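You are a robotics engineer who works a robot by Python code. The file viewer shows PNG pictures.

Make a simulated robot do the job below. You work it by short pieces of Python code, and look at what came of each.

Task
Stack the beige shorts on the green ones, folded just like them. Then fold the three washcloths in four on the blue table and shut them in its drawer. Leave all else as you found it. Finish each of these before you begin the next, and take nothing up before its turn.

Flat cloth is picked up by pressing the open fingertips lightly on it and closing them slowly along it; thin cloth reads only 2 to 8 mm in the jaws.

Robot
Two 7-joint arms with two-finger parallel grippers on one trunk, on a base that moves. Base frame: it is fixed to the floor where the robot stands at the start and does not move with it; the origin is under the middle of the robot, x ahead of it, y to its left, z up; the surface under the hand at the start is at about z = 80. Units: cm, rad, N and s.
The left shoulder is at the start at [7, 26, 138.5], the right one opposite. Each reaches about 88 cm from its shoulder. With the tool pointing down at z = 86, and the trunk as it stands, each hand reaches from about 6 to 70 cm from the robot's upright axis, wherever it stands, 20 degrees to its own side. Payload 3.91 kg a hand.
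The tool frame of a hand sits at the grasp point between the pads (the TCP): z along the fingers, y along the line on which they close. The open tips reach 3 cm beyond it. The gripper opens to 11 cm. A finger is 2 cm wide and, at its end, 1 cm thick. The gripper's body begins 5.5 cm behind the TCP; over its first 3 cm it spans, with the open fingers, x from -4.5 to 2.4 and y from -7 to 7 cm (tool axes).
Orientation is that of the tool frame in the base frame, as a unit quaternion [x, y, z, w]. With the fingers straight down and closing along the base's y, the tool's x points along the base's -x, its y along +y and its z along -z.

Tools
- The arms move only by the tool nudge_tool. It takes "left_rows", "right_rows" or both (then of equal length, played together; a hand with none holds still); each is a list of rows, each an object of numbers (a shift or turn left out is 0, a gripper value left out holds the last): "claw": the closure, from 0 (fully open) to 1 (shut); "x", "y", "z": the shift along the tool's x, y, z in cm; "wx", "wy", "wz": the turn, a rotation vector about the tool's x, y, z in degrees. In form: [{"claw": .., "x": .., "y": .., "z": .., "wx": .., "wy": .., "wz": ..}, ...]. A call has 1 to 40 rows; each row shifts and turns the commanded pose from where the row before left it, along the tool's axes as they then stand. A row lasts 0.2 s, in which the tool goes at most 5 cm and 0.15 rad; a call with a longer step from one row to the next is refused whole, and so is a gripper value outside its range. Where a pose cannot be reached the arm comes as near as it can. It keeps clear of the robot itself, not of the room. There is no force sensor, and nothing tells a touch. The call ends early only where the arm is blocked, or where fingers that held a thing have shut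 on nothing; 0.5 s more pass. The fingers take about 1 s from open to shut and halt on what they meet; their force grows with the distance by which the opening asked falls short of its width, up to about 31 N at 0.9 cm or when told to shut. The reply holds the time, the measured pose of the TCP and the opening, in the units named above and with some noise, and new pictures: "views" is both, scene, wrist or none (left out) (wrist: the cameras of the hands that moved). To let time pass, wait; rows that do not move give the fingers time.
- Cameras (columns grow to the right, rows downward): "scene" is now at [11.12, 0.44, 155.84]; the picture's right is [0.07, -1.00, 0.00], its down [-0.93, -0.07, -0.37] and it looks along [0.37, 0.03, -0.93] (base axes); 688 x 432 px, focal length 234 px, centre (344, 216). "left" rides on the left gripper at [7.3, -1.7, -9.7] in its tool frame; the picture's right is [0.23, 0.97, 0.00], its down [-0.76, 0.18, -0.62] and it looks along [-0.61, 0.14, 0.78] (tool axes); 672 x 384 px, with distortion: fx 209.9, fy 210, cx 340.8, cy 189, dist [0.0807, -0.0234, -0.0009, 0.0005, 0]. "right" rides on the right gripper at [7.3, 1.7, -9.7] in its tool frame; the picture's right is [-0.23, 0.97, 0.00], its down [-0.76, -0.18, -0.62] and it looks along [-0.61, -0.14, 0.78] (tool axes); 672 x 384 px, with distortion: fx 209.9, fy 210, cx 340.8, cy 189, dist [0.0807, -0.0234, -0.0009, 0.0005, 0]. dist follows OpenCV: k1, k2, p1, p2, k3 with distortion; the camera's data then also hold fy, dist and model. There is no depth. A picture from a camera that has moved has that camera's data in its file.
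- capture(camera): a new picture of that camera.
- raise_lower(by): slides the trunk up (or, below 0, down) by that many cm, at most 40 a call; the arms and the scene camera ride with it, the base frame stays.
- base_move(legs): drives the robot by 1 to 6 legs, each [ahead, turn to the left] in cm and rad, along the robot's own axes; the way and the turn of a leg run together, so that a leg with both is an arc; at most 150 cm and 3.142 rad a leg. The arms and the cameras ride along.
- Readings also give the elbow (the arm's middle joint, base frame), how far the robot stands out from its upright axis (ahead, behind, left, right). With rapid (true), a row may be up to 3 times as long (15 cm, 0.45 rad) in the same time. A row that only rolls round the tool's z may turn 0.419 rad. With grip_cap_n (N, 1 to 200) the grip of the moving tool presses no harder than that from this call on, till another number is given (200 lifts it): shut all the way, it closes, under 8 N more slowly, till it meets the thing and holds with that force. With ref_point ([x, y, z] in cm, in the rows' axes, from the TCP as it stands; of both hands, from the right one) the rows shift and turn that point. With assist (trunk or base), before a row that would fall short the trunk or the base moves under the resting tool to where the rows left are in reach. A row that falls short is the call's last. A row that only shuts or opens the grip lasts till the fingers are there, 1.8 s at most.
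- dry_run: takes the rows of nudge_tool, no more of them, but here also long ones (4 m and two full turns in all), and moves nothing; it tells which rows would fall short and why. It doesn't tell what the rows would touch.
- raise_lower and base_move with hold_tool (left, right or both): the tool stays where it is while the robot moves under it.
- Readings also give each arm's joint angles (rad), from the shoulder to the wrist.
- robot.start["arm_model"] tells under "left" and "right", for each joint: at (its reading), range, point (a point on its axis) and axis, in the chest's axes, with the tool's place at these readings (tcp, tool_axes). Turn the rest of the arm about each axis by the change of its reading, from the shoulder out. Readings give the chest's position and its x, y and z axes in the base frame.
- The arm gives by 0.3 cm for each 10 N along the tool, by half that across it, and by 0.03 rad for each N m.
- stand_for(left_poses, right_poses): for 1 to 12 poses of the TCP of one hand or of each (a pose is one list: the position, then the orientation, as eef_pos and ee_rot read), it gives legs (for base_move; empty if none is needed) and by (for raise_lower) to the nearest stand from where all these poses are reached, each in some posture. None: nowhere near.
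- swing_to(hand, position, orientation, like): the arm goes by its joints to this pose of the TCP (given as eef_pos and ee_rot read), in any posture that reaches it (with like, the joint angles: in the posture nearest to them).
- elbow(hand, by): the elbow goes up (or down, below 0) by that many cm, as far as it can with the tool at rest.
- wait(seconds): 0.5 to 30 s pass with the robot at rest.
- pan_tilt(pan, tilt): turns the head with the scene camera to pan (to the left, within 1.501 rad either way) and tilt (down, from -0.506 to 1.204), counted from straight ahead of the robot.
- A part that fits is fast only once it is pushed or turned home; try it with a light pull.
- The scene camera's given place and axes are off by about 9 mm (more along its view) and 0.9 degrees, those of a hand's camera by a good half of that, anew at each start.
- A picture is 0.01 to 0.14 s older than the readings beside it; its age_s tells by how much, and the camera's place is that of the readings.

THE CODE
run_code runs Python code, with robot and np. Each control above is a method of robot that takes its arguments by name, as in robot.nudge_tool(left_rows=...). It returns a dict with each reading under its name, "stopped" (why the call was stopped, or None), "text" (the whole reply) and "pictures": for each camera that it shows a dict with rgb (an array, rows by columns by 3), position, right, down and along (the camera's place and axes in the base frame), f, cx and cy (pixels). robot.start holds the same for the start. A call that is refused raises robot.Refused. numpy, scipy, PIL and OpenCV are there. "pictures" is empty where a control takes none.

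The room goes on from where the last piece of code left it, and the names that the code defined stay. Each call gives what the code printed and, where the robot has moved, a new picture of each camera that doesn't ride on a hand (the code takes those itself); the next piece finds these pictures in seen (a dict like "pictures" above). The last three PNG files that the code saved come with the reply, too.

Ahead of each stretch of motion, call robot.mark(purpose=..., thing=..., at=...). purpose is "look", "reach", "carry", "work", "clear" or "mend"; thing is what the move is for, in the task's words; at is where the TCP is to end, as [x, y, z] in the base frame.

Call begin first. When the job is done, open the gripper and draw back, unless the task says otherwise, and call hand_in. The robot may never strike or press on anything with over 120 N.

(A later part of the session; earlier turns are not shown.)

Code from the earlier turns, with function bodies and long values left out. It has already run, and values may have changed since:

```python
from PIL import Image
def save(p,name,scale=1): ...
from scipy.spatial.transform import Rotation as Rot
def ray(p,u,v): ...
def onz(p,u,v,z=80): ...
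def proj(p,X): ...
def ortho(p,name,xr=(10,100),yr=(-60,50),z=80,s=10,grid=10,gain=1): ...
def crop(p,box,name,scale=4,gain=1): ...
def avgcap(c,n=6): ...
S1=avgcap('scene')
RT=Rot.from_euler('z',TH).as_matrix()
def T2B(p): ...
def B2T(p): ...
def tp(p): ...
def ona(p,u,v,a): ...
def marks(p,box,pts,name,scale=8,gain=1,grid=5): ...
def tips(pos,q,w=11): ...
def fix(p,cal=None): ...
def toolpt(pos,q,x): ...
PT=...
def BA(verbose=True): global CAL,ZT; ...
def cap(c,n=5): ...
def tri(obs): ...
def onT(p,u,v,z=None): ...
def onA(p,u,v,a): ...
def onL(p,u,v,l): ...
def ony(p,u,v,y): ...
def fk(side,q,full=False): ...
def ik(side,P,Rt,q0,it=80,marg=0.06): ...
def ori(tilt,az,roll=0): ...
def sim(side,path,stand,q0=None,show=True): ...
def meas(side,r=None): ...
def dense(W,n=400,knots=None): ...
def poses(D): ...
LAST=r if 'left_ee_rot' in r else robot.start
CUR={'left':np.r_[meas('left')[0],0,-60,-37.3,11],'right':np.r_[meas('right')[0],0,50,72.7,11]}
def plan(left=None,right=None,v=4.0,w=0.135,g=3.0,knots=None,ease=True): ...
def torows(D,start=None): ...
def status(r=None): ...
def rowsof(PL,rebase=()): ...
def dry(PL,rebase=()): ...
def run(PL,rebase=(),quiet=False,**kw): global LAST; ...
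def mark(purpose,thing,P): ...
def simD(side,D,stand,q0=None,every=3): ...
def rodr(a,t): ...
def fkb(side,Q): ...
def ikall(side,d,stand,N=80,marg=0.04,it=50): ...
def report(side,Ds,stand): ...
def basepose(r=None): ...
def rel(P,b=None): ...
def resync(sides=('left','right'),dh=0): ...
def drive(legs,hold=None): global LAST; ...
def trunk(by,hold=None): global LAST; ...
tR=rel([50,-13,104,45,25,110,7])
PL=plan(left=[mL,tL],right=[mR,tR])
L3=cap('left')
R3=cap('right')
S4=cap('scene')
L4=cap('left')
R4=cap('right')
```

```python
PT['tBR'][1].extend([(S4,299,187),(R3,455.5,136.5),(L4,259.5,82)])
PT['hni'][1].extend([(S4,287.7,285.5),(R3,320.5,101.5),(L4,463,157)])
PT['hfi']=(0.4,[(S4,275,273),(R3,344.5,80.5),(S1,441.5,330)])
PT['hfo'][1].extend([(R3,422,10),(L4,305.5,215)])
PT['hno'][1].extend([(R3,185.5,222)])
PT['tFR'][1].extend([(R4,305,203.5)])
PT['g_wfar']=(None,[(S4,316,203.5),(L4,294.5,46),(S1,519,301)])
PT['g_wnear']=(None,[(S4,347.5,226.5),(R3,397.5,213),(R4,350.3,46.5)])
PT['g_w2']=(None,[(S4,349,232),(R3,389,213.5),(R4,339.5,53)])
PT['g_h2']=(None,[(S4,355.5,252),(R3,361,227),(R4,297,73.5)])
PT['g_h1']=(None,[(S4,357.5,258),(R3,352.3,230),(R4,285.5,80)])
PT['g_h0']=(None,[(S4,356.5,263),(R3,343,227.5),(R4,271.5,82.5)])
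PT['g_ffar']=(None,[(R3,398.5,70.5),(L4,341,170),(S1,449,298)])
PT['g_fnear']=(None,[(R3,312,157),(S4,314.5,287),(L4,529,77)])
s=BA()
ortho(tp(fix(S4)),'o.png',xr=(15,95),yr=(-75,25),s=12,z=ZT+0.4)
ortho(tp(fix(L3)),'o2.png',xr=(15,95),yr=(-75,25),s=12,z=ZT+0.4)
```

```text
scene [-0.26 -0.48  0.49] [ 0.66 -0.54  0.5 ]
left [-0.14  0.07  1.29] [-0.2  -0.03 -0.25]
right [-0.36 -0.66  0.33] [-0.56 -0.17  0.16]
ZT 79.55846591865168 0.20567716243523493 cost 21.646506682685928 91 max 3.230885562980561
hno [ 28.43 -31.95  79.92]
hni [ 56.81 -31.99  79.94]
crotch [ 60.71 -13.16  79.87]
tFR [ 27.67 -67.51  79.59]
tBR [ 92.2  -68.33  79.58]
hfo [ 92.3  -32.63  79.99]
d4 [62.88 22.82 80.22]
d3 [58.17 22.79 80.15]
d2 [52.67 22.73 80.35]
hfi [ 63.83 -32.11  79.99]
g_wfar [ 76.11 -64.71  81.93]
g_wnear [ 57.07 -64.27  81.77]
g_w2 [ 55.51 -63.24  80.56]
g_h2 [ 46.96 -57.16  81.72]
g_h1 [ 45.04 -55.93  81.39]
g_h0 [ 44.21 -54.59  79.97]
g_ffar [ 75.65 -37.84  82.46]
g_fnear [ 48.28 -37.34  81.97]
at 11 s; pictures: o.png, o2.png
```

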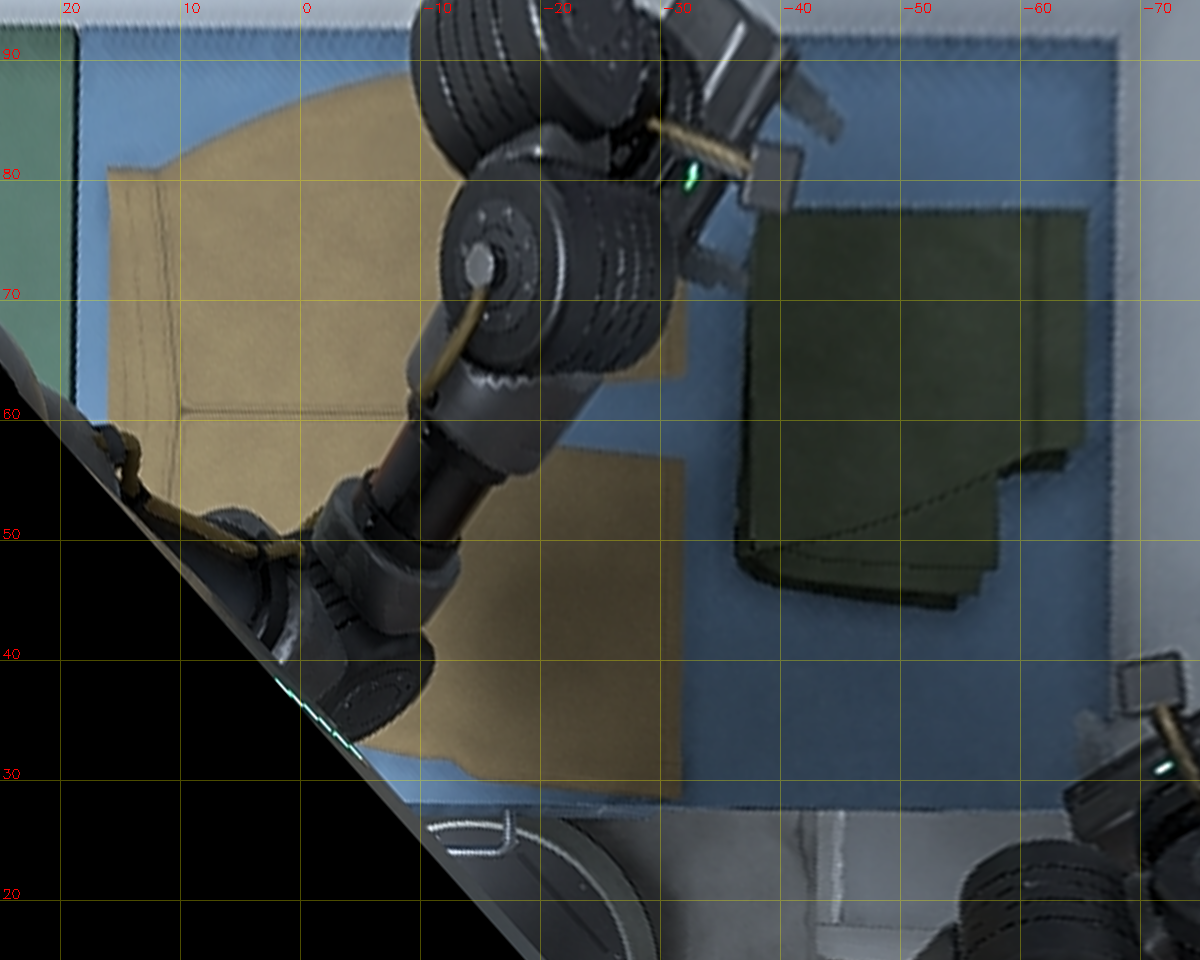

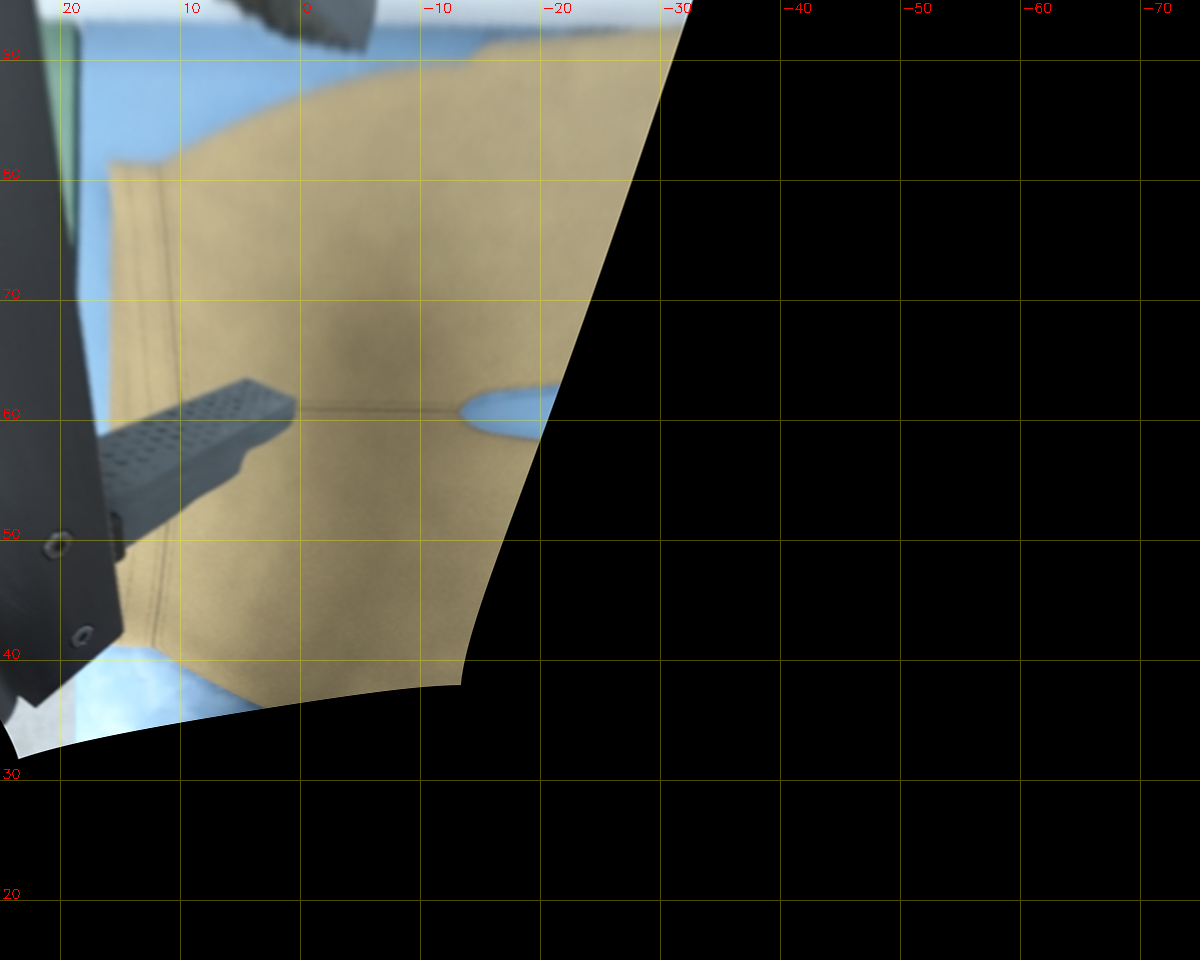

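```python
mark('reach','beige shorts',[88,-29,80.8,55,45,170,7])
drive([[0,np.radians(50)]])
trunk(-14)
S5=cap('scene'); L5=cap('left'); R5=cap('right')
save(S5,'a.png',2); save(R5,'b.png',1.5); save(L5,'c.png',1.5)
```

```text
left tip [ 59.59  14.64 103.97] err [0. 0. 0.] rot [-0. -0. -0.] w 7.0 elb [ 23.  12. 102.] q [ 0.15 -0.12 -0.08  2.24  0.96 -1.7   0.72]
right tip [ 59.27 -20.45 103.99] err [0. 0. 0.] rot [-0. -0. -0.] w 7.0 elb [ 22. -31. 101.] q [ 0.08 -0.09 -0.35  2.27  0.73 -1.6   1.09]
base [ 9.1 -9.5] 2.7 chest z 138.52 t 14.2 stopped None
left tip [59.61 14.61 90.02] err [ 0.02 -0.03  0.07] rot [-0. -0. -0.] w 7.0 elb [23. 12. 88.] q [ 0.15 -0.12 -0.09  2.24  0.95 -1.7   0.72]
right tip [ 59.26 -20.45  90.06] err [-0.01 -0.01  0.09] rot [-0. -0. -0.] w 7.0 elb [ 22. -31.  87.] q [ 0.08 -0.09 -0.35  2.27  0.72 -1.6   1.1 ]
base [ 9.1 -9.5] 2.6 chest z 124.5 t 16.5 stopped None
at 17 s; pictures: scene, a.png, b.png, c.png
```

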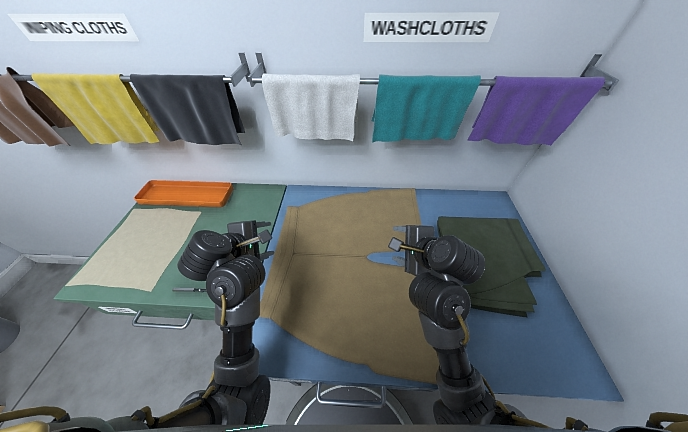

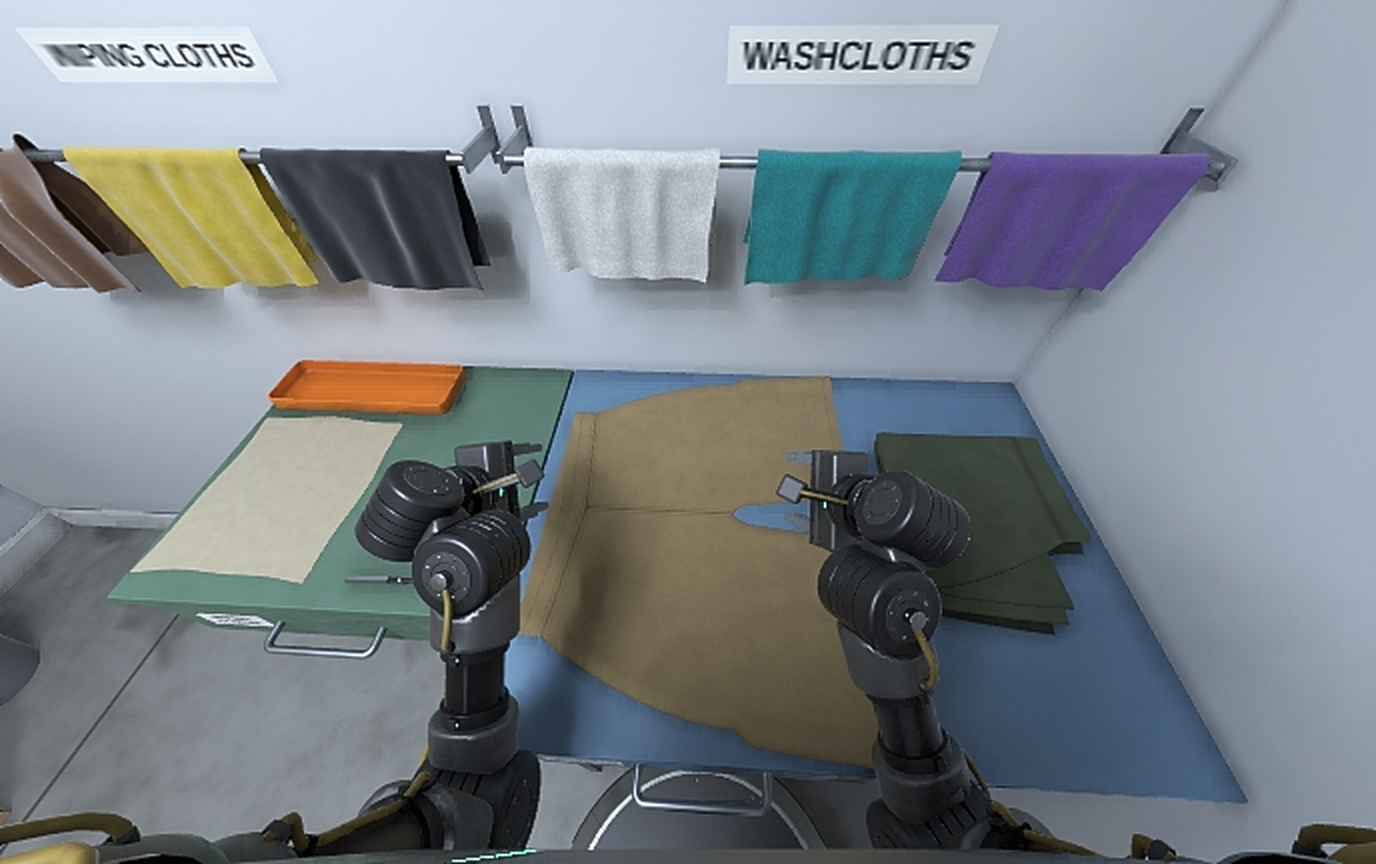

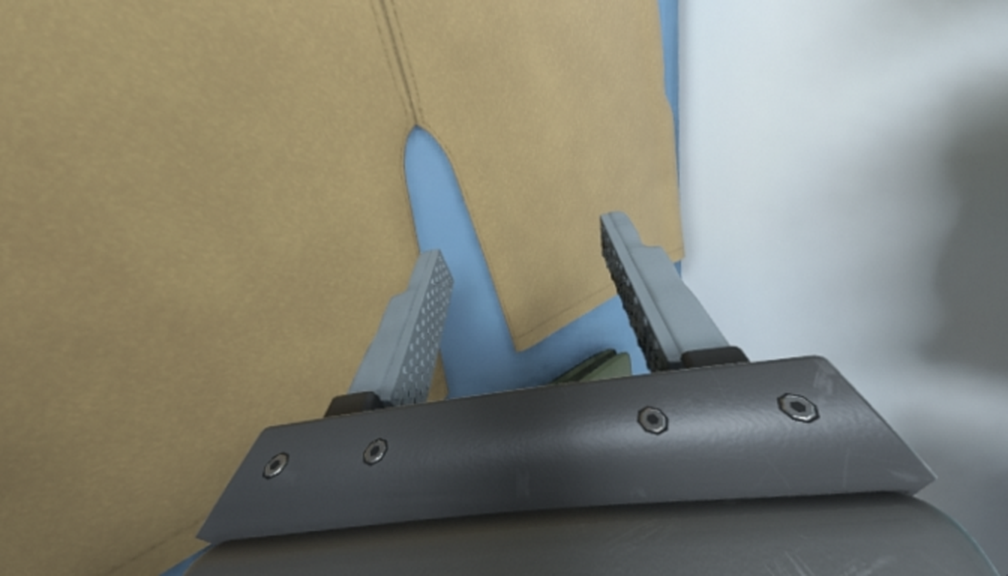

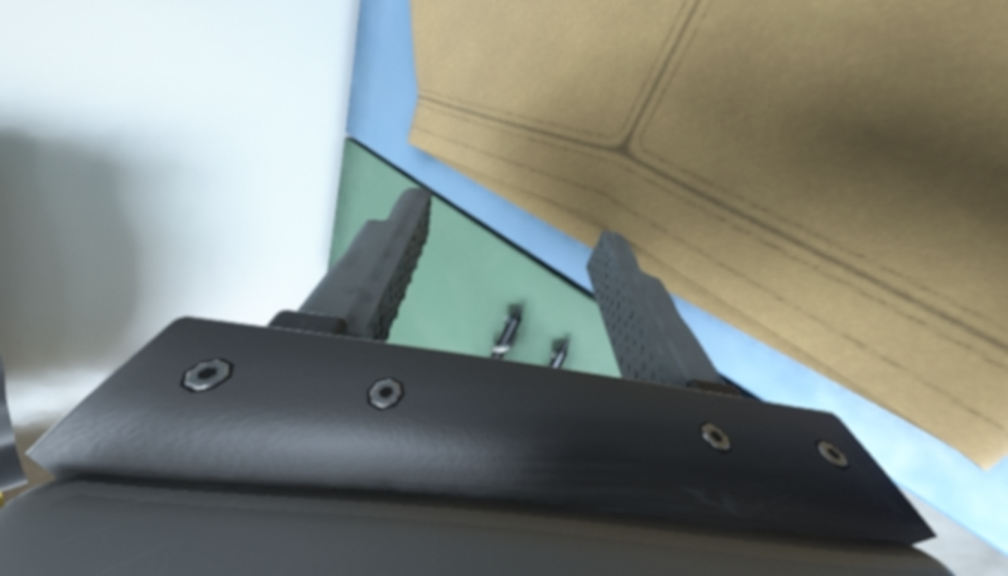

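```python
gR=np.array([87.8,-28.0,80.7,52,45,180,6.5]); gL=np.array([76.3,11.3,80.7,50,-50,-180,6.5])
up=lambda P,dz,w=None: np.r_[P[:2],P[2]+dz,P[3:6],P[6] if w is None else w]
pR=up(gR,2.0); pL=up(gL,2.0)
print(CUR)
PL=plan(left=[[70,12,87,48,-37,-150,6.5],pL],right=[[77,-25,87.5,49,38,150,6.5],pR]); dry(PL)
# and on through the first part of the fold
PL2=plan(left=[[70,12,87,48,-37,-150,6.5],gL,[73,11.5,86,50,-52,-160,0],[68,11.5,89,50,-55,-120,0]],right=[[77,-25,87.5,49,38,150,6.5],gR,[80,-28,88,52,48,160,0],[70,-28,94,52,52,120,0]]); dry(PL2)
```

```text
{'left': array([  59.58527115,   14.64131165,   89.95250514,   45.1031894 ,
        -17.5021139 , -110.01329688,    7.        ]), 'right': array([ 59.27041799, -20.44543041,  89.97325233,  44.85321558,
        27.6660396 , 110.02940049,   7.        ])}
rows 10
left hand would fall short: row 4, 5, 6, 7, 8, 9, 10 (row 4: the arm would meet the robot's body; short by 0.8 cm and 0.035 rad; another posture of the arm reaches the last pose; with assist the robot looks for a place from which the rows are in reach)
right hand would fall short: row 3, 4, 5, 6, 7, 8, 9, 10 (row 3: the arm would meet the robot's body; short by 3.3 cm and 0.105 rad; another posture of the arm reaches the last pose; with assist the robot looks for a place from which the rows are in reach)
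rows 18
left hand would fall short: row 4, 5, 6, 7, 8, 17, 18 (row 4: the arm would meet the robot's body; short by 1.2 cm and 0.052 rad; another posture of the arm reaches the last pose; with assist the robot looks for a place from which the rows are in reach)
right hand would fall short: row 3, 4, 5, 6, 7, 8, 9, 14, 15, 16, 17, 18 (row 3: the arm would meet the robot's body; short by 3.8 cm and 0.122 rad; another posture of the arm reaches the last pose; with assist the robot looks for a place from which the rows are in reach)
at 17 s; pictures: scene
```

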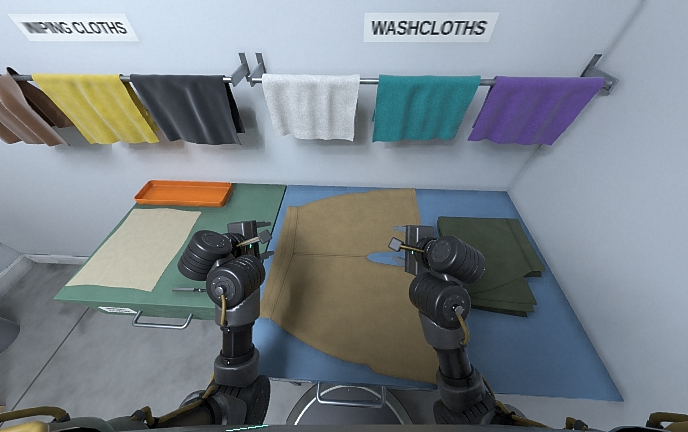

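```python
def family(side,d,stand,step=0.15):
    Q,W,e=ikall(side,d,stand,N=400)
    print(side,np.round(d[:6]))
    if len(Q)==0: print(' none',e); return
    sh=W[:,1]; u=W[:,5]-sh; u/=np.linalg.norm(u,axis=1)[:,None]; dn=np.array([0,0,-1.])-u*(-u[:,2:3]); dn/=np.linalg.norm(dn,axis=1)[:,None]
    out=np.cross(u,dn)*(1 if side=='left' else -1); ee=W[:,3]-sh
    sw=np.degrees(np.arctan2((ee*out).sum(1),(ee*dn).sum(1)))
    for t in range(-30,121,15):
        i=np.abs(sw-t).argmin()
        if abs(sw[i]-t)<7.5: print('  sw%4.0f'%sw[i],Q[i].round(2),'elb',W[i,3].round(0))
stand=basepose()
for d in [gR,[87.8,-28,80.7,52,30,180],[80,-28,88,52,48,150],[70,-28,94,52,52,100]]: family('right',d,stand)
for d in [gL,[76.3,11.3,80.7,50,-30,-180],[72,11.5,86,50,-52,-150],[68,11.5,89,50,-55,-100]]: family('left',d,stand)
```

```text
right [ 88. -28.  81.  52.  45. 180.]
  sw -30 [ 0.86 -0.07  0.86  0.66 -0.51 -1.05  2.2 ] elb [ 47. -34. 101.]
  sw -16 [ 0.85 -0.01  0.72  0.6  -0.64 -0.95  2.4 ] elb [ 47. -36. 101.]
  sw  -0 [ 0.85  0.06  0.56  0.54 -0.73 -0.83  2.57] elb [ 47. -38. 102.]
  sw  15 [ 0.87  0.11  0.4   0.49 -0.79 -0.71  2.72] elb [ 47. -39. 102.]
  sw  30 [ 0.89  0.16  0.23  0.45 -0.83 -0.59  2.85] elb [ 48. -41. 103.]
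  sw  43 [ 0.91  0.19  0.08  0.42 -0.85 -0.48  2.96] elb [ 48. -41. 104.]
  sw  75 [ 0.98  0.3  -0.6   0.46 -0.81 -0.04 -2.8 ] elb [ 49. -43. 106.]
  sw  90 [ 1.05  0.4  -1.19  0.64 -0.57  0.21 -2.3 ] elb [ 49. -46. 108.]
  sw 105 [ 1.15  0.44 -1.66  0.73 -0.27  0.31 -1.9 ] elb [ 50. -47. 110.]
  sw 120 [ 1.26  0.41 -2.11  0.75  0.05  0.33 -1.51] elb [ 51. -47. 112.]
right [ 88. -28.  81.  52.  30. 180.]
  sw -30 [ 0.72 -0.17  0.68  0.95 -0.4  -0.94  2.44] elb [ 43. -30.  98.]
  sw -15 [ 0.69 -0.07  0.48  0.92 -0.52 -0.85  2.73] elb [ 43. -33.  97.]
  sw  -1 [ 0.68  0.02  0.29  0.9  -0.6  -0.76  2.96] elb [ 43. -36.  97.]
  sw  22 [ 0.69  0.17 -0.06  0.89 -0.64 -0.58 -2.96] elb [ 43. -40.  98.]
  sw  30 [ 0.71  0.22 -0.2   0.89 -0.64 -0.51 -2.84] elb [ 44. -42.  98.]
  sw  45 [ 0.76  0.31 -0.46  0.9  -0.6  -0.39 -2.61] elb [ 44. -44. 100.]
  sw  60 [ 0.83  0.39 -0.76  0.92 -0.53 -0.28 -2.37] elb [ 45. -47. 102.]
  sw  75 [ 0.93  0.45 -1.08  0.94 -0.43 -0.19 -2.12] elb [ 46. -48. 105.]
  sw  90 [ 1.05  0.49 -1.43  0.96 -0.3  -0.11 -1.87] elb [ 48. -49. 108.]
  sw 104 [ 1.17  0.49 -1.75  0.98 -0.16 -0.07 -1.63] elb [ 49. -49. 110.]
  sw 120 [ 1.3   0.44 -2.13  0.98  0.02 -0.06 -1.35] elb [ 51. -48. 114.]
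right [ 80 -28  88  52  48 150]
  sw   0 [ 0.69  0.07  0.48  1.14 -1.4  -0.96  2.84] elb [ 43. -38.  97.]
  sw  13 [ 0.67  0.17  0.26  1.17 -1.34 -0.79  2.96] elb [ 42. -41.  97.]
  sw  50 [ 0.72  0.48 -0.39  1.27 -1.05 -0.35 -2.96] elb [ 42. -51. 101.]
  sw  60 [ 0.78  0.57 -0.6   1.29 -0.93 -0.25 -2.85] elb [ 42. -53. 103.]
  sw  75 [ 0.91  0.67 -0.95  1.33 -0.74 -0.12 -2.68] elb [ 43. -56. 107.]
  sw  90 [ 1.09  0.73 -1.34  1.37 -0.52 -0.03 -2.49] elb [ 45. -57. 111.]
  sw 105 [ 1.3   0.74 -1.77  1.39 -0.27  0.04 -2.29] elb [ 47. -57. 116.]
  sw 119 [ 1.48  0.68 -2.15  1.4  -0.02  0.06 -2.1 ] elb [ 48. -56. 120.]
right [ 70 -28  94  52  52 100]
  sw  45 [ 0.58  0.55 -0.18  1.77 -1.37 -0.42  2.79] elb [ 38. -54.  99.]
  sw  60 [ 0.65  0.72 -0.47  1.8  -1.12 -0.32  2.87] elb [ 38. -58. 103.]
  sw  75 [ 0.81  0.86 -0.81  1.83 -0.87 -0.23  2.96] elb [ 38. -62. 108.]
  sw 124 [ 1.76  0.84 -2.39  1.87  0.03 -0.11 -2.96] elb [ 45. -61. 127.]
left [  76.   11.   81.   50.  -50. -180.]
  sw -29 [ 0.69 -0.17  0.9   1.03 -1.16 -1.3   2.66] elb [40. 14. 97.]
  sw -15 [ 0.66 -0.07  0.7   1.   -1.24 -1.13  2.88] elb [40. 17. 96.]
  sw  31 [ 0.63  0.25 -0.06  1.04 -1.16 -0.53 -2.89] elb [38. 27. 97.]
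  sw  45 [ 0.67  0.37 -0.34  1.08 -1.05 -0.35 -2.72] elb [38. 30. 98.]
  sw  60 [ 0.74  0.47 -0.63  1.13 -0.91 -0.19 -2.55] elb [ 39.  33. 101.]
  sw  75 [ 0.85  0.57 -0.99  1.18 -0.72 -0.04 -2.34] elb [ 40.  36. 104.]
  sw  90 [ 1.    0.62 -1.36  1.22 -0.5   0.06 -2.13] elb [ 41.  37. 108.]
  sw 105 [ 1.17  0.63 -1.75  1.24 -0.25  0.13 -1.91] elb [ 43.  38. 111.]
  sw 120 [ 1.33  0.58 -2.14  1.25  0.02  0.15 -1.68] elb [ 45.  37. 115.]
left [  76.   11.   81.   50.  -30. -180.]
  sw -30 [ 0.49 -0.29  0.66  1.38 -0.76 -1.15  2.72] elb [34.  9. 93.]
  sw -18 [ 0.46 -0.18  0.5   1.37 -0.85 -1.06  2.96] elb [34. 12. 92.]
  sw   4 [ 0.43  0.03  0.18  1.36 -0.88 -0.88 -2.96] elb [33. 19. 91.]
  sw  15 [ 0.44  0.13  0.02  1.36 -0.86 -0.8  -2.81] elb [33. 23. 92.]
  sw  30 [ 0.47  0.28 -0.22  1.38 -0.79 -0.68 -2.6 ] elb [33. 27. 93.]
  sw  45 [ 0.54  0.41 -0.48  1.39 -0.7  -0.57 -2.41] elb [34. 31. 96.]
  sw  60 [ 0.65  0.53 -0.78  1.41 -0.58 -0.48 -2.21] elb [36. 35. 99.]
  sw  75 [ 0.81  0.61 -1.12  1.42 -0.44 -0.4  -2.01] elb [ 38.  37. 103.]
  sw  90 [ 1.    0.65 -1.48  1.44 -0.29 -0.35 -1.82] elb [ 40.  38. 107.]
  sw 105 [ 1.19  0.64 -1.85  1.44 -0.12 -0.32 -1.62] elb [ 43.  38. 112.]
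  sw 120 [ 1.37  0.56 -2.21  1.45  0.05 -0.31 -1.42] elb [ 46.  36. 116.]
left [  72.   12.   86.   50.  -52. -150.]
  sw  49 [ 0.63  0.49 -0.36  1.42 -1.17 -0.36 -2.96] elb [36. 34. 99.]
  sw  60 [ 0.69  0.59 -0.59  1.45 -1.02 -0.25 -2.86] elb [ 36.  37. 101.]
  sw  75 [ 0.83  0.7  -0.94  1.49 -0.8  -0.12 -2.71] elb [ 37.  40. 105.]
  sw  89 [ 1.01  0.77 -1.31  1.52 -0.58 -0.04 -2.57] elb [ 39.  42. 110.]
  sw 104 [ 1.26  0.78 -1.75  1.54 -0.31  0.02 -2.39] elb [ 41.  42. 115.]
  sw 121 [ 1.49  0.7  -2.22  1.55  0.    0.05 -2.19] elb [ 44.  40. 120.]
left [  68.   12.   89.   50.  -55. -100.]
  sw  45 [ 0.57  0.49 -0.23  1.6  -1.35 -0.38  2.56] elb [34. 35. 98.]
  sw  60 [ 0.65  0.65 -0.53  1.65 -1.12 -0.25  2.66] elb [ 34.  39. 101.]
  sw  74 [ 0.79  0.77 -0.85  1.68 -0.89 -0.15  2.77] elb [ 35.  42. 106.]
  sw  90 [ 1.03  0.86 -1.31  1.71 -0.61 -0.06  2.9 ] elb [ 37.  44. 111.]
at 17 s; pictures: none, as the robot has not moved
```

```python
def swivel(side,W):
    sh=W[:,1]; u=W[:,5]-sh; u=u/np.linalg.norm(u,axis=1)[:,None]; dn=np.array([0,0,-1.])-u*(-u[:,2:3]); dn/=np.linalg.norm(dn,axis=1)[:,None]
    out=np.cross(u,dn)*(1 if side=='left' else -1); ee=W[:,3]-sh
    return np.degrees(np.arctan2((ee*out).sum(1),(ee*dn).sum(1)))
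def pick(side,d,sw,stand=None):
    stand=basepose() if stand is None else stand
    Q,W,e=ikall(side,d,stand,N=400); s=swivel(side,W); i=np.abs(s-sw).argmin(); return Q[i],s[i]
def jpath(side,q1,q0=None,n=11):
    b=basepose(); q0=np.array(LAST[side+'_joint angles']) if q0 is None else q0
    Q=q0+(q1-q0)*np.linspace(0,1,n)[:,None]; p,R,pts,_=fkb(side,Q)
    Rb=Rot.from_euler('z',b[2],degrees=True).as_matrix(); o=np.array([b[0],b[1],b[3]])
    cy=-1.7 if side=='left' else 1.7
    for i in range(n):
        f=lambda x:(Rb@x+o).round(1)
        print('tip',f(p[i]+3*R[i][:,2]),'cam',f(p[i]+R[i]@[8.3,cy,-10.7]),'wr',f(pts[i,5]),'elb',f(pts[i,3]))
gR=np.array([87.8,-28.3,80.55,39,32,0,6.5]); gL=np.array([76.3,11.5,80.6,42,-50,0,6.5])
pR=np.array([83,-29,86,39,32,0,7]); pL=np.array([74,12,86,42,-50,0,7])
for d in [pR,gR,[80,-28,88,45,40,-30],[70,-28,94,52,52,-70]]: family('right',d,stand)
for d in [pL,gL,[72,11.5,86,48,-55,30],[68,11.5,89,52,-60,70]]: family('left',d,stand)
qR,s=pick('right',pR,70); print(qR,s); jpath('right',qR)
qL,s=pick('left',pL,70); print(qL,s); jpath('left',qL)
```

```text
right [ 83 -29  86  39  32   0]
  sw -30 [ 0.69 -0.24  0.54  1.3  -0.15 -1.41 -0.79] elb [ 42. -27.  98.]
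  sw -15 [ 0.68 -0.11  0.47  1.24 -0.71 -1.34 -0.19] elb [ 43. -31.  97.]
  sw  -0 [ 0.69  0.02  0.32  1.18 -0.96 -1.22  0.18] elb [ 43. -36.  97.]
  sw  15 [ 0.72  0.14  0.11  1.14 -1.06 -1.06  0.45] elb [ 44. -40.  98.]
  sw  29 [ 0.75  0.24 -0.1   1.14 -1.08 -0.92  0.65] elb [ 44. -43. 100.]
  sw  45 [ 0.81  0.36 -0.38  1.15 -1.05 -0.73  0.85] elb [ 45. -47. 102.]
  sw  60 [ 0.89  0.46 -0.67  1.17 -0.98 -0.57  1.04] elb [ 46. -49. 105.]
  sw  76 [ 1.02  0.54 -0.99  1.2  -0.88 -0.42  1.23] elb [ 47. -51. 108.]
  sw  90 [ 1.16  0.59 -1.32  1.23 -0.75 -0.29  1.41] elb [ 48. -53. 112.]
  sw 106 [ 1.34  0.59 -1.71  1.26 -0.57 -0.17  1.62] elb [ 50. -53. 117.]
  sw 121 [ 1.51  0.55 -2.08  1.29 -0.38 -0.09  1.84] elb [ 51. -51. 121.]
right [ 88. -28.  81.  39.  32.   0.]
  sw -30 [ 0.81 -0.16  0.56  0.87 -0.09 -1.11 -0.85] elb [ 46. -30. 101.]
  sw -16 [ 0.79 -0.08  0.42  0.84 -0.32 -1.07 -0.54] elb [ 45. -33. 100.]
  sw   0 [ 0.79  0.02  0.25  0.79 -0.52 -0.98 -0.23] elb [ 46. -36. 100.]
  sw  15 [ 0.82  0.1   0.07  0.75 -0.65 -0.88  0.02] elb [ 46. -38. 101.]
  sw  30 [ 0.85  0.17 -0.13  0.71 -0.73 -0.75  0.23] elb [ 47. -40. 102.]
  sw  46 [ 0.9   0.23 -0.36  0.69 -0.77 -0.61  0.44] elb [ 48. -42. 104.]
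  sw  60 [ 0.96  0.29 -0.61  0.68 -0.78 -0.46  0.64] elb [ 49. -43. 105.]
  sw  75 [ 1.02  0.33 -0.9   0.69 -0.76 -0.3   0.86] elb [ 49. -44. 107.]
  sw  90 [ 1.11  0.37 -1.22  0.73 -0.69 -0.15  1.11] elb [ 50. -45. 109.]
  sw 106 [ 1.22  0.39 -1.61  0.79 -0.54 -0.    1.41] elb [ 51. -45. 112.]
  sw 117 [ 1.3   0.38 -1.88  0.82 -0.41  0.07  1.61] elb [ 52. -45. 114.]
right [ 80 -28  88  45  40 -30]
  sw -30 [ 0.73 -0.22  0.83  1.32 -1.14 -1.45 -0.7 ] elb [ 43. -28.  98.]
  sw -16 [ 0.7  -0.1   0.64  1.27 -1.32 -1.3  -0.37] elb [ 43. -32.  97.]
  sw   1 [ 0.68  0.04  0.39  1.26 -1.34 -1.11 -0.14] elb [ 43. -37.  97.]
  sw  16 [ 0.67  0.17  0.16  1.27 -1.3  -0.94  0.03] elb [ 43. -41.  97.]
  sw  31 [ 0.68  0.3  -0.09  1.3  -1.22 -0.77  0.18] elb [ 43. -45.  98.]
  sw  45 [ 0.73  0.43 -0.35  1.33 -1.12 -0.61  0.33] elb [ 43. -49. 100.]
  sw  60 [ 0.82  0.55 -0.64  1.36 -0.99 -0.46  0.49] elb [ 44. -52. 104.]
  sw  75 [ 0.95  0.64 -0.97  1.39 -0.83 -0.33  0.65] elb [ 45. -55. 108.]
  sw  90 [ 1.13  0.7  -1.34  1.42 -0.65 -0.23  0.82] elb [ 46. -56. 112.]
  sw 104 [ 1.33  0.71 -1.71  1.44 -0.45 -0.15  0.99] elb [ 47. -56. 117.]
  sw 120 [ 1.54  0.65 -2.14  1.46 -0.21 -0.1   1.2 ] elb [ 49. -55. 122.]
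right [ 70 -28  94  52  52 -70]
  sw  45 [ 0.58  0.55 -0.19  1.77 -1.36 -0.42 -0.17] elb [ 38. -54.  99.]
  sw  60 [ 0.65  0.72 -0.47  1.8  -1.12 -0.32 -0.1 ] elb [ 38. -58. 103.]
  sw  75 [ 0.81  0.86 -0.82  1.83 -0.87 -0.23 -0.  ] elb [ 38. -62. 108.]
  sw  90 [ 1.09  0.96 -1.3   1.85 -0.59 -0.17  0.1 ] elb [ 40. -64. 114.]
  sw 103 [ 1.39  0.97 -1.76  1.86 -0.35 -0.13  0.2 ] elb [ 42. -64. 120.]
  sw 126 [ 1.79  0.81 -2.46  1.87  0.08 -0.11  0.37] elb [ 45. -60. 128.]
left [ 74  12  86  42 -50   0]
  sw  33 [ 0.7   0.3  -0.1   1.25 -1.42 -0.69  0.63] elb [40. 28. 99.]
  sw  45 [ 0.73  0.4  -0.32  1.29 -1.31 -0.54  0.73] elb [ 39.  32. 100.]
  sw  60 [ 0.81  0.52 -0.61  1.34 -1.15 -0.37  0.86] elb [ 40.  35. 103.]
  sw  75 [ 0.93  0.62 -0.94  1.38 -0.97 -0.22  1.  ] elb [ 40.  38. 107.]
  sw  91 [ 1.12  0.69 -1.35  1.42 -0.74 -0.08  1.17] elb [ 42.  40. 112.]
  sw 102 [ 1.28  0.7  -1.66  1.45 -0.55 -0.01  1.31] elb [ 43.  40. 115.]
left [ 76.  12.  81.  42. -50.   0.]
  sw -30 [ 0.7  -0.21  0.82  1.11 -0.96 -1.43 -0.58] elb [40. 12. 97.]
  sw -14 [ 0.68 -0.08  0.64  1.03 -1.18 -1.27 -0.25] elb [40. 16. 97.]
  sw   3 [ 0.67  0.04  0.39  0.99 -1.25 -1.06 -0.01] elb [40. 20. 97.]
  sw  15 [ 0.67  0.12  0.2   0.99 -1.25 -0.91  0.13] elb [40. 23. 97.]
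  sw  31 [ 0.69  0.23 -0.07  1.01 -1.21 -0.69  0.31] elb [40. 26. 98.]
  sw  45 [ 0.73  0.34 -0.34  1.04 -1.14 -0.51  0.46] elb [ 40.  29. 100.]
  sw  60 [ 0.8   0.43 -0.63  1.09 -1.03 -0.33  0.63] elb [ 41.  32. 102.]
  sw  75 [ 0.91  0.52 -0.97  1.14 -0.87 -0.16  0.83] elb [ 42.  35. 105.]
  sw  91 [ 1.06  0.58 -1.34  1.19 -0.67 -0.02  1.03] elb [ 43.  36. 109.]
  sw 105 [ 1.22  0.59 -1.71  1.22 -0.46  0.07  1.24] elb [ 45.  36. 113.]
  sw 119 [ 1.37  0.55 -2.08  1.25 -0.21  0.13  1.46] elb [ 46.  36. 116.]
left [ 72.  12.  86.  48. -55.  30.]
  sw  33 [ 0.63  0.32 -0.06  1.3  -1.43 -0.55  0.02] elb [38. 29. 97.]
  sw  45 [ 0.65  0.43 -0.28  1.35 -1.29 -0.4   0.11] elb [37. 33. 99.]
  sw  60 [ 0.73  0.56 -0.58  1.4  -1.1  -0.24  0.24] elb [ 37.  36. 102.]
  sw  74 [ 0.85  0.68 -0.91  1.44 -0.89 -0.11  0.38] elb [ 38.  39. 106.]
  sw  90 [ 1.06  0.75 -1.34  1.48 -0.63  0.01  0.56] elb [ 40.  41. 111.]
  sw 105 [ 1.27  0.76 -1.74  1.51 -0.38  0.07  0.72] elb [ 41.  42. 115.]
  sw 121 [ 1.5   0.69 -2.19  1.52 -0.07  0.11  0.92] elb [ 44.  40. 120.]
left [ 68.  12.  89.  52. -60.  70.]
  sw  45 [ 0.59  0.49 -0.22  1.52 -1.38 -0.3  -0.51] elb [35. 35. 98.]
  sw  59 [ 0.66  0.64 -0.5   1.57 -1.16 -0.16 -0.42] elb [ 35.  39. 101.]
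  sw  75 [ 0.8   0.77 -0.86  1.61 -0.9  -0.03 -0.3 ] elb [ 35.  42. 106.]
  sw  91 [ 1.04  0.86 -1.31  1.65 -0.61  0.06 -0.16] elb [ 37.  44. 111.]
  sw 105 [ 1.3   0.87 -1.77  1.67 -0.33  0.11 -0.01] elb [ 39.  45. 117.]
  sw 121 [ 1.57  0.78 -2.26  1.67  0.01  0.13  0.15] elb [ 42.  43. 122.]
[ 0.97000849  0.51840171 -0.875513    1.18730637 -0.91904008 -0.46773447
  1.16436453] 70.19721804164263
tip [ 59.3 -20.4  90.1] cam [ 50.1 -17.1 102.9] wr [ 45.5 -27.6 105.6] elb [ 22.5 -30.8  87.3]
tip [ 64.  -20.   91.2] cam [ 52.8 -15.2 101.6] wr [ 48.8 -25.5 106. ] elb [ 25.8 -32.8  87.7]
tip [ 68.4 -18.9  92.4] cam [ 55.2 -13.8 100.2] wr [ 51.7 -23.6 106. ] elb [ 29.1 -34.8  88.6]
tip [ 72.3 -17.6  93.5] cam [ 57.6 -13.2  98.4] wr [ 54.5 -22.1 105.6] elb [ 32.3 -36.8  89.9]
tip [ 75.5 -16.3  93.9] cam [ 59.9 -13.4  96.6] wr [ 57.2 -21.3 104.9] elb [ 35.2 -38.8  91.5]
tip [ 78.2 -15.4  93.5] cam [ 62.1 -14.5  94.6] wr [ 59.8 -21.4 104. ] elb [ 37.9 -40.8  93.5]
tip [ 80.3 -15.5  92.3] cam [ 64.2 -16.8  92.8] wr [ 62.4 -22.4 103.1] elb [ 40.4 -42.8  95.7]
tip [ 81.9 -16.8  90.6] cam [ 66.2 -20.1  91.4] wr [ 65.  -24.5 102.4] elb [ 42.5 -44.8  98.3]
tip [ 83.  -19.5  88.7] cam [ 67.8 -24.5  90.6] wr [ 67.4 -27.6 102.1] elb [ 44.3 -46.8 101. ]
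tip [ 83.4 -23.7  87.1] cam [ 68.9 -29.8  90.6] wr [ 69.6 -31.6 102.3] elb [ 45.7 -48.8 103.9]
tip [ 83. -29.  86.] cam [ 69.3 -35.5  91.4] wr [ 71.3 -36.3 103.1] elb [ 46.7 -50.8 106.9]
[ 0.88255186  0.59250713 -0.82512332  1.36607853 -1.03208146 -0.26323881
  0.94962788] 69.78848071246166
tip [59.6 14.6 90.1] cam [ 51.2   9.7 102.8] wr [ 44.8  19.3 105.6] elb [23.4 12.4 87.9]
tip [64.6 15.9 92.3] cam [ 54.4   8.5 102.4] wr [ 48.5  17.6 107.2] elb [26.  14.9 88.4]
tip [69.5 15.8 95.3] cam [ 57.4   7.5 101.8] wr [ 51.8  15.8 108.3] elb [28.4 17.5 89.2]
tip [73.9 14.4 98.2] cam [ 60.    6.7 101.1] wr [ 54.6  14.  108.8] elb [30.8 20.1 90.4]
tip [ 77.3  11.9 100.2] cam [ 62.2   6.3 100. ] wr [ 57.   12.5 108.7] elb [32.9 22.6 91.9]
tip [ 79.7   8.8 100.8] cam [63.9  6.4 98.5] wr [ 59.   11.7 107.9] elb [34.9 25.1 93.7]
tip [80.8  6.2 99.7] cam [65.1  7.4 96.6] wr [ 60.8  11.9 106.7] elb [36.5 27.6 95.7]
tip [80.9  4.8 97. ] cam [65.6  9.5 94.5] wr [ 62.3  13.1 105.3] elb [37.9 30.1 97.9]
tip [79.7  5.2 93.2] cam [65.5 12.8 92.6] wr [ 63.4  15.5 104. ] elb [ 39.   32.4 100.3]
tip [77.4  7.7 89.3] cam [64.6 17.3 91.1] wr [ 64.2  18.9 102.9] elb [ 39.8  34.8 102.8]
tip [74. 12. 86.] cam [62.8 22.7 90.6] wr [ 64.5  23.3 102.4] elb [ 40.1  37.  105.4]
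at 17 s; pictures: none, as the robot has not moved
```

```python
def swing(side,d,sw=None,like=None):
    global LAST
    d=np.array(d,float); R=RT@ori(*d[3:6]); p=T2B(d[:3])-3*R[:,2]
    if like is None: like=pick(side,d,sw)[0]
    LAST=robot.swing_to(hand=side,position=[float(x) for x in p],orientation=[float(x) for x in Rot.from_matrix(R).as_quat()],like=[float(x) for x in like])
    CUR[side]=np.r_[d[:6],CUR[side][6]]; status(); return LAST
pL=np.array([73,12,85,42,-50,0,7]); pR=np.array([84,-28.5,85,39,32,0,7])
mark('reach','beige shorts',gL); swing('left',pL,72)
mark('reach','beige shorts',gR); swing('right',pR,70)
L6=cap('left'); R6=cap('right'); ST6=LAST
save(R6,'b.png',1.5); save(L6,'c.png',1.5)
```

```text
left tip [73.05 12.   84.98] err [ 0.05 -0.   -0.02] rot [ 0.2  0.2 -0.2] w 7.0 elb [ 39.  38. 105.] q [ 0.87  0.61 -0.86  1.4  -1.   -0.26  0.96]
right tip [ 59.3  -20.45  89.99] err [ 0.03 -0.    0.02] rot [-0. -0. -0.] w 7.0 elb [ 22. -31.  87.] q [ 0.08 -0.09 -0.35  2.26  0.73 -1.6   1.09]
base [ 9.1 -9.5] 2.6 chest z 124.57 t 19.6 stopped None
left tip [73.   11.98 84.95] err [ 0.   -0.02 -0.05] rot [ 0.2  0.2 -0.2] w 7.0 elb [ 39.  38. 105.] q [ 0.87  0.62 -0.86  1.4  -1.   -0.26  0.96]
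right tip [ 83.99 -28.53  84.99] err [-0.01 -0.03 -0.01] rot [ 0.2  0.1 -0.2] w 7.0 elb [ 47. -49. 106.] q [ 0.96  0.48 -0.85  1.11 -0.9  -0.47  1.1 ]
base [ 9.1 -9.5] 2.6 chest z 124.45 t 22.2 stopped None
at 22 s; pictures: scene, b.png, c.png
```

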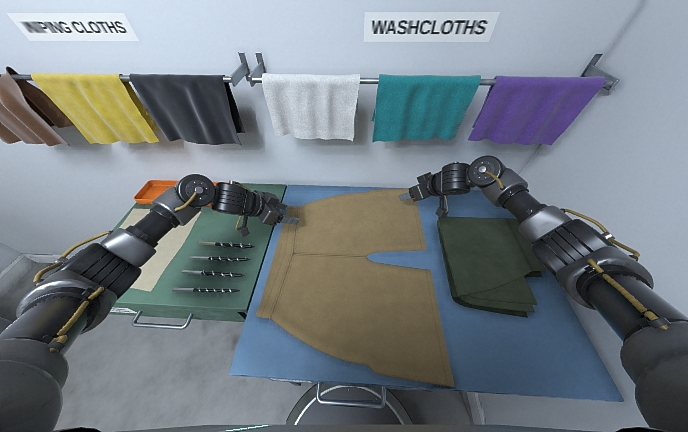

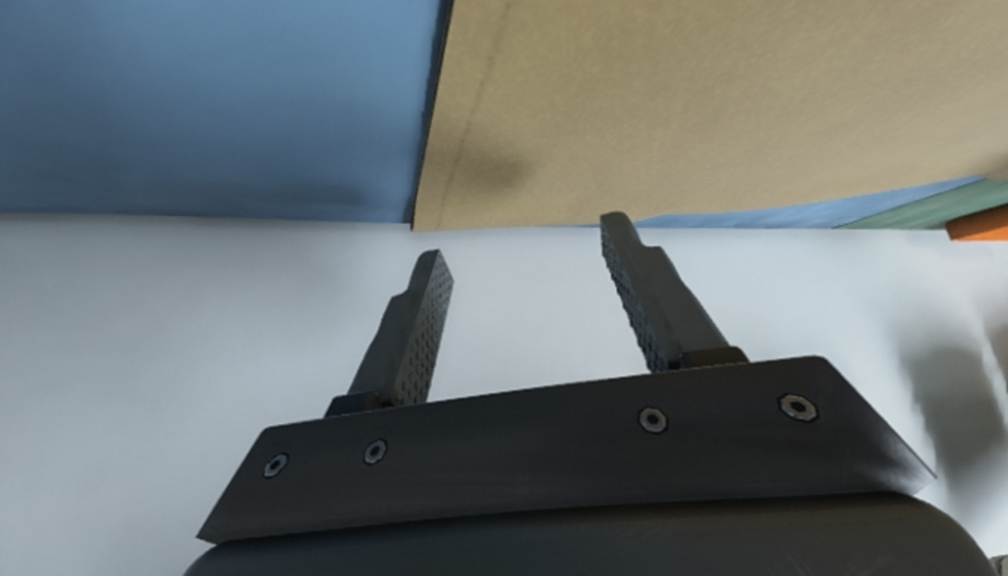

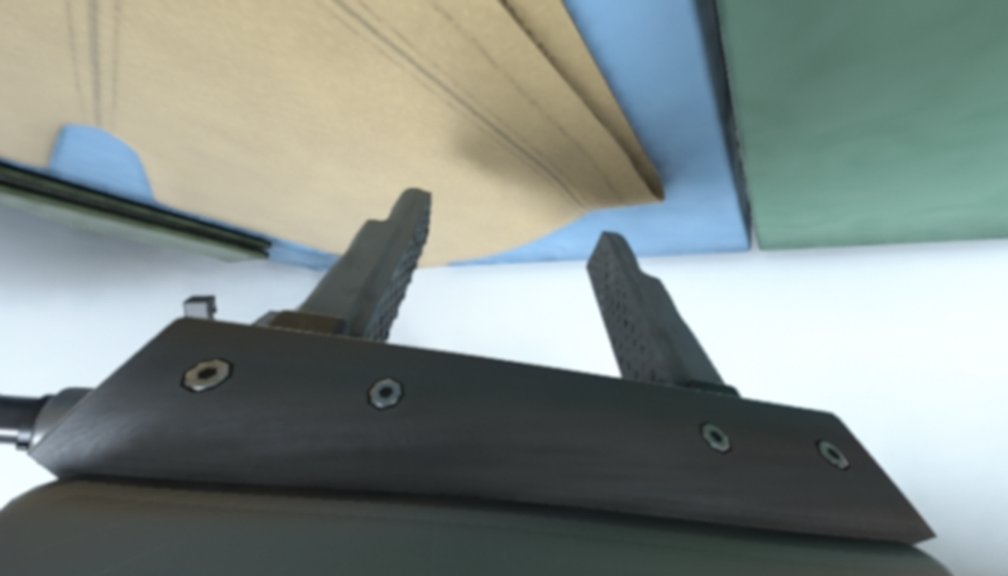

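```python
S6=cap('scene')
def sheet(items,name,cols=3,half=15,scale=12,gain=1.2):
    n=len(items); rows=(n+cols-1)//cols; w=2*half*scale; im=Image.new('RGB',(w*cols,w*rows))
    for i,(p,u,v) in enumerate(items):
        b=(int(u)-half,int(v)-half,int(u)+half,int(v)+half); im.paste(marks(p,b,[(u,v)],None,scale,gain),(w*(i%cols),w*(i//cols)))
    im.save(name)
sheet([(R6,275,153.5),(R5,455.5,173),(R5,277.5,83),(R5,345.5,234.5),(L6,442,132.5),(L5,273,96),(L5,417,100),(L6,390,139.5),(L5,279,64),(L6,499,166),(L5,230.5,91.5),(L6,63,83)],'a.png',cols=4,half=14,scale=12)
```

```text
at 22 s; pictures: a.png
```

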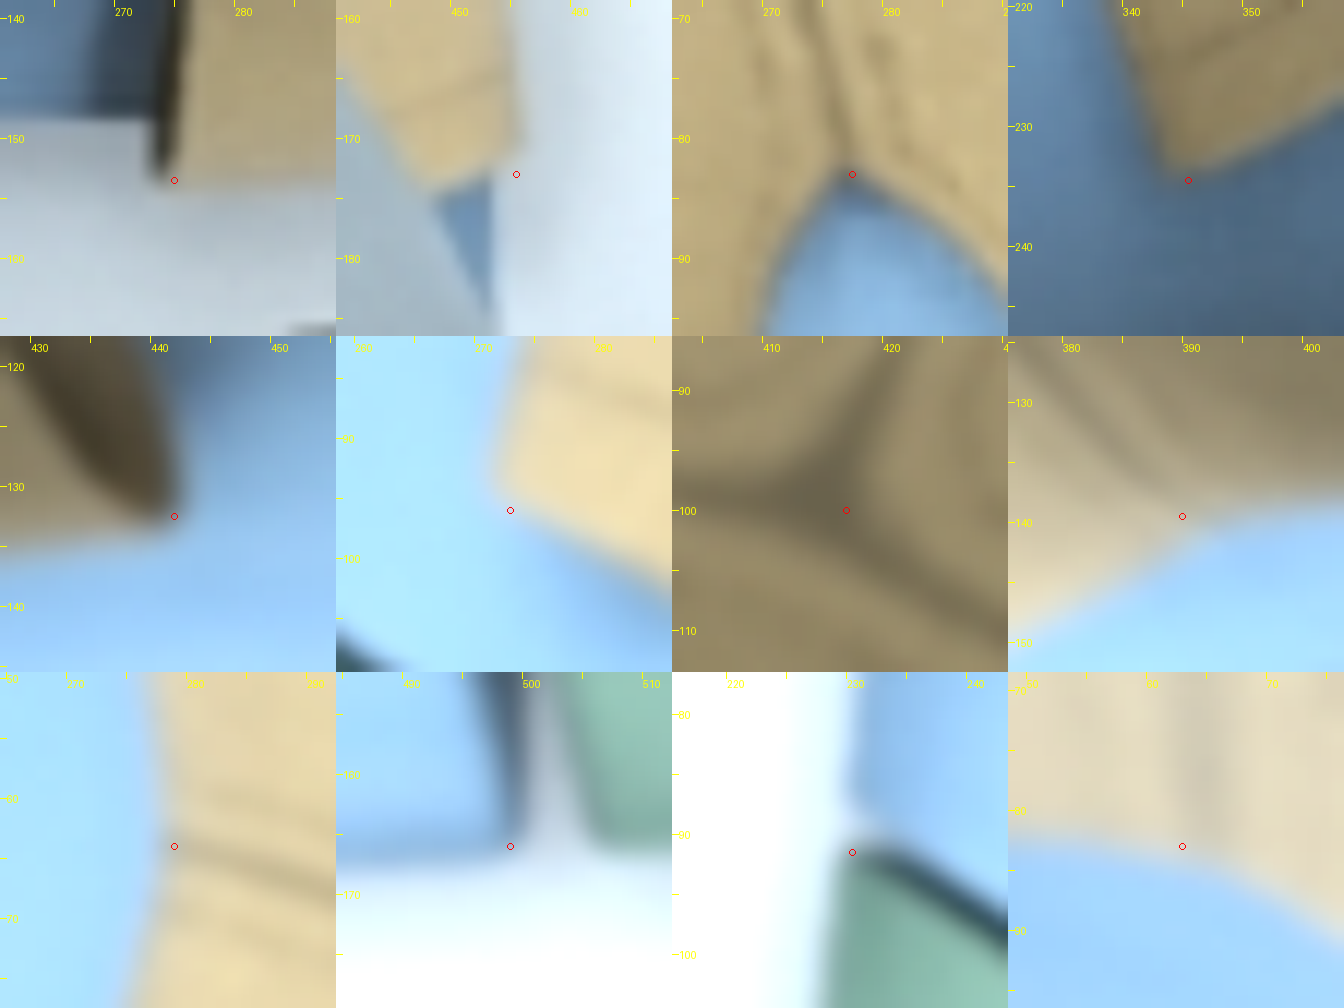

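```python
PT['hfo']=(None,PT['hfo'][1]+[(R6,274.5,154.5),(R5,456,171)])
PT['crotch']=(None,PT['crotch'][1]+[(R5,277.5,83),(L6,65.5,84.5)])
PT['hfi']=(None,PT['hfi'][1]+[(R5,343.5,235)])
PT['wfar']=(None,[(L6,442,133),(L5,271.5,94.5),(S5,288,206)])
PT['wband']=(None,[(L6,390.5,141),(L5,278.3,64)])
PT['tBL']=(0,[(L6,499,166.5),(L5,230.5,87.5)])
s=BA()
print('wall from R6',onT(R6,265,148.3),onT(R6,5,141.5))
```

```text
scene [-0.26 -0.59  0.46] [ 0.57 -0.53  0.52]
left [-0.2   0.07  1.3 ] [-0.16  0.24 -0.2 ]
right [-0.38 -0.64  0.23] [-0.55 -0.15  0.16]
ZT 79.75975121289848 0.1941284795481541 cost 25.529877761700163 104 max 3.2429138222355927
hno [ 28.39 -31.89  80.11]
hni [ 56.67 -31.93  80.13]
crotch [ 60.39 -13.21  80.15]
tFR [ 27.63 -67.39  79.74]
tBR [ 91.85 -68.11  79.78]
hfo [ 91.1  -32.37  81.03]
d4 [62.74 22.77 80.35]
d3 [58.06 22.75 80.26]
d2 [52.62 22.72 80.42]
hfi [ 63.42 -31.95  80.49]
g_wfar [ 76.06 -64.76  81.81]
g_wnear [ 56.97 -64.14  81.93]
g_w2 [ 55.41 -63.12  80.73]
g_h2 [ 46.9  -57.07  81.86]
g_h1 [ 44.98 -55.84  81.52]
g_h0 [ 44.16 -54.51  80.09]
g_ffar [ 75.26 -37.7   82.83]
g_fnear [ 48.19 -37.27  82.14]
wfar [80.37 15.47 80.79]
wband [79.36 11.59 81.3 ]
tBL [92.69 18.05 79.83]
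wall from R6 [ 92.68806762 -33.07958068  79.75975121] [ 92.70847112 -49.65922711  79.75975121]
at 22 s; pictures: none, as the robot has not moved
```

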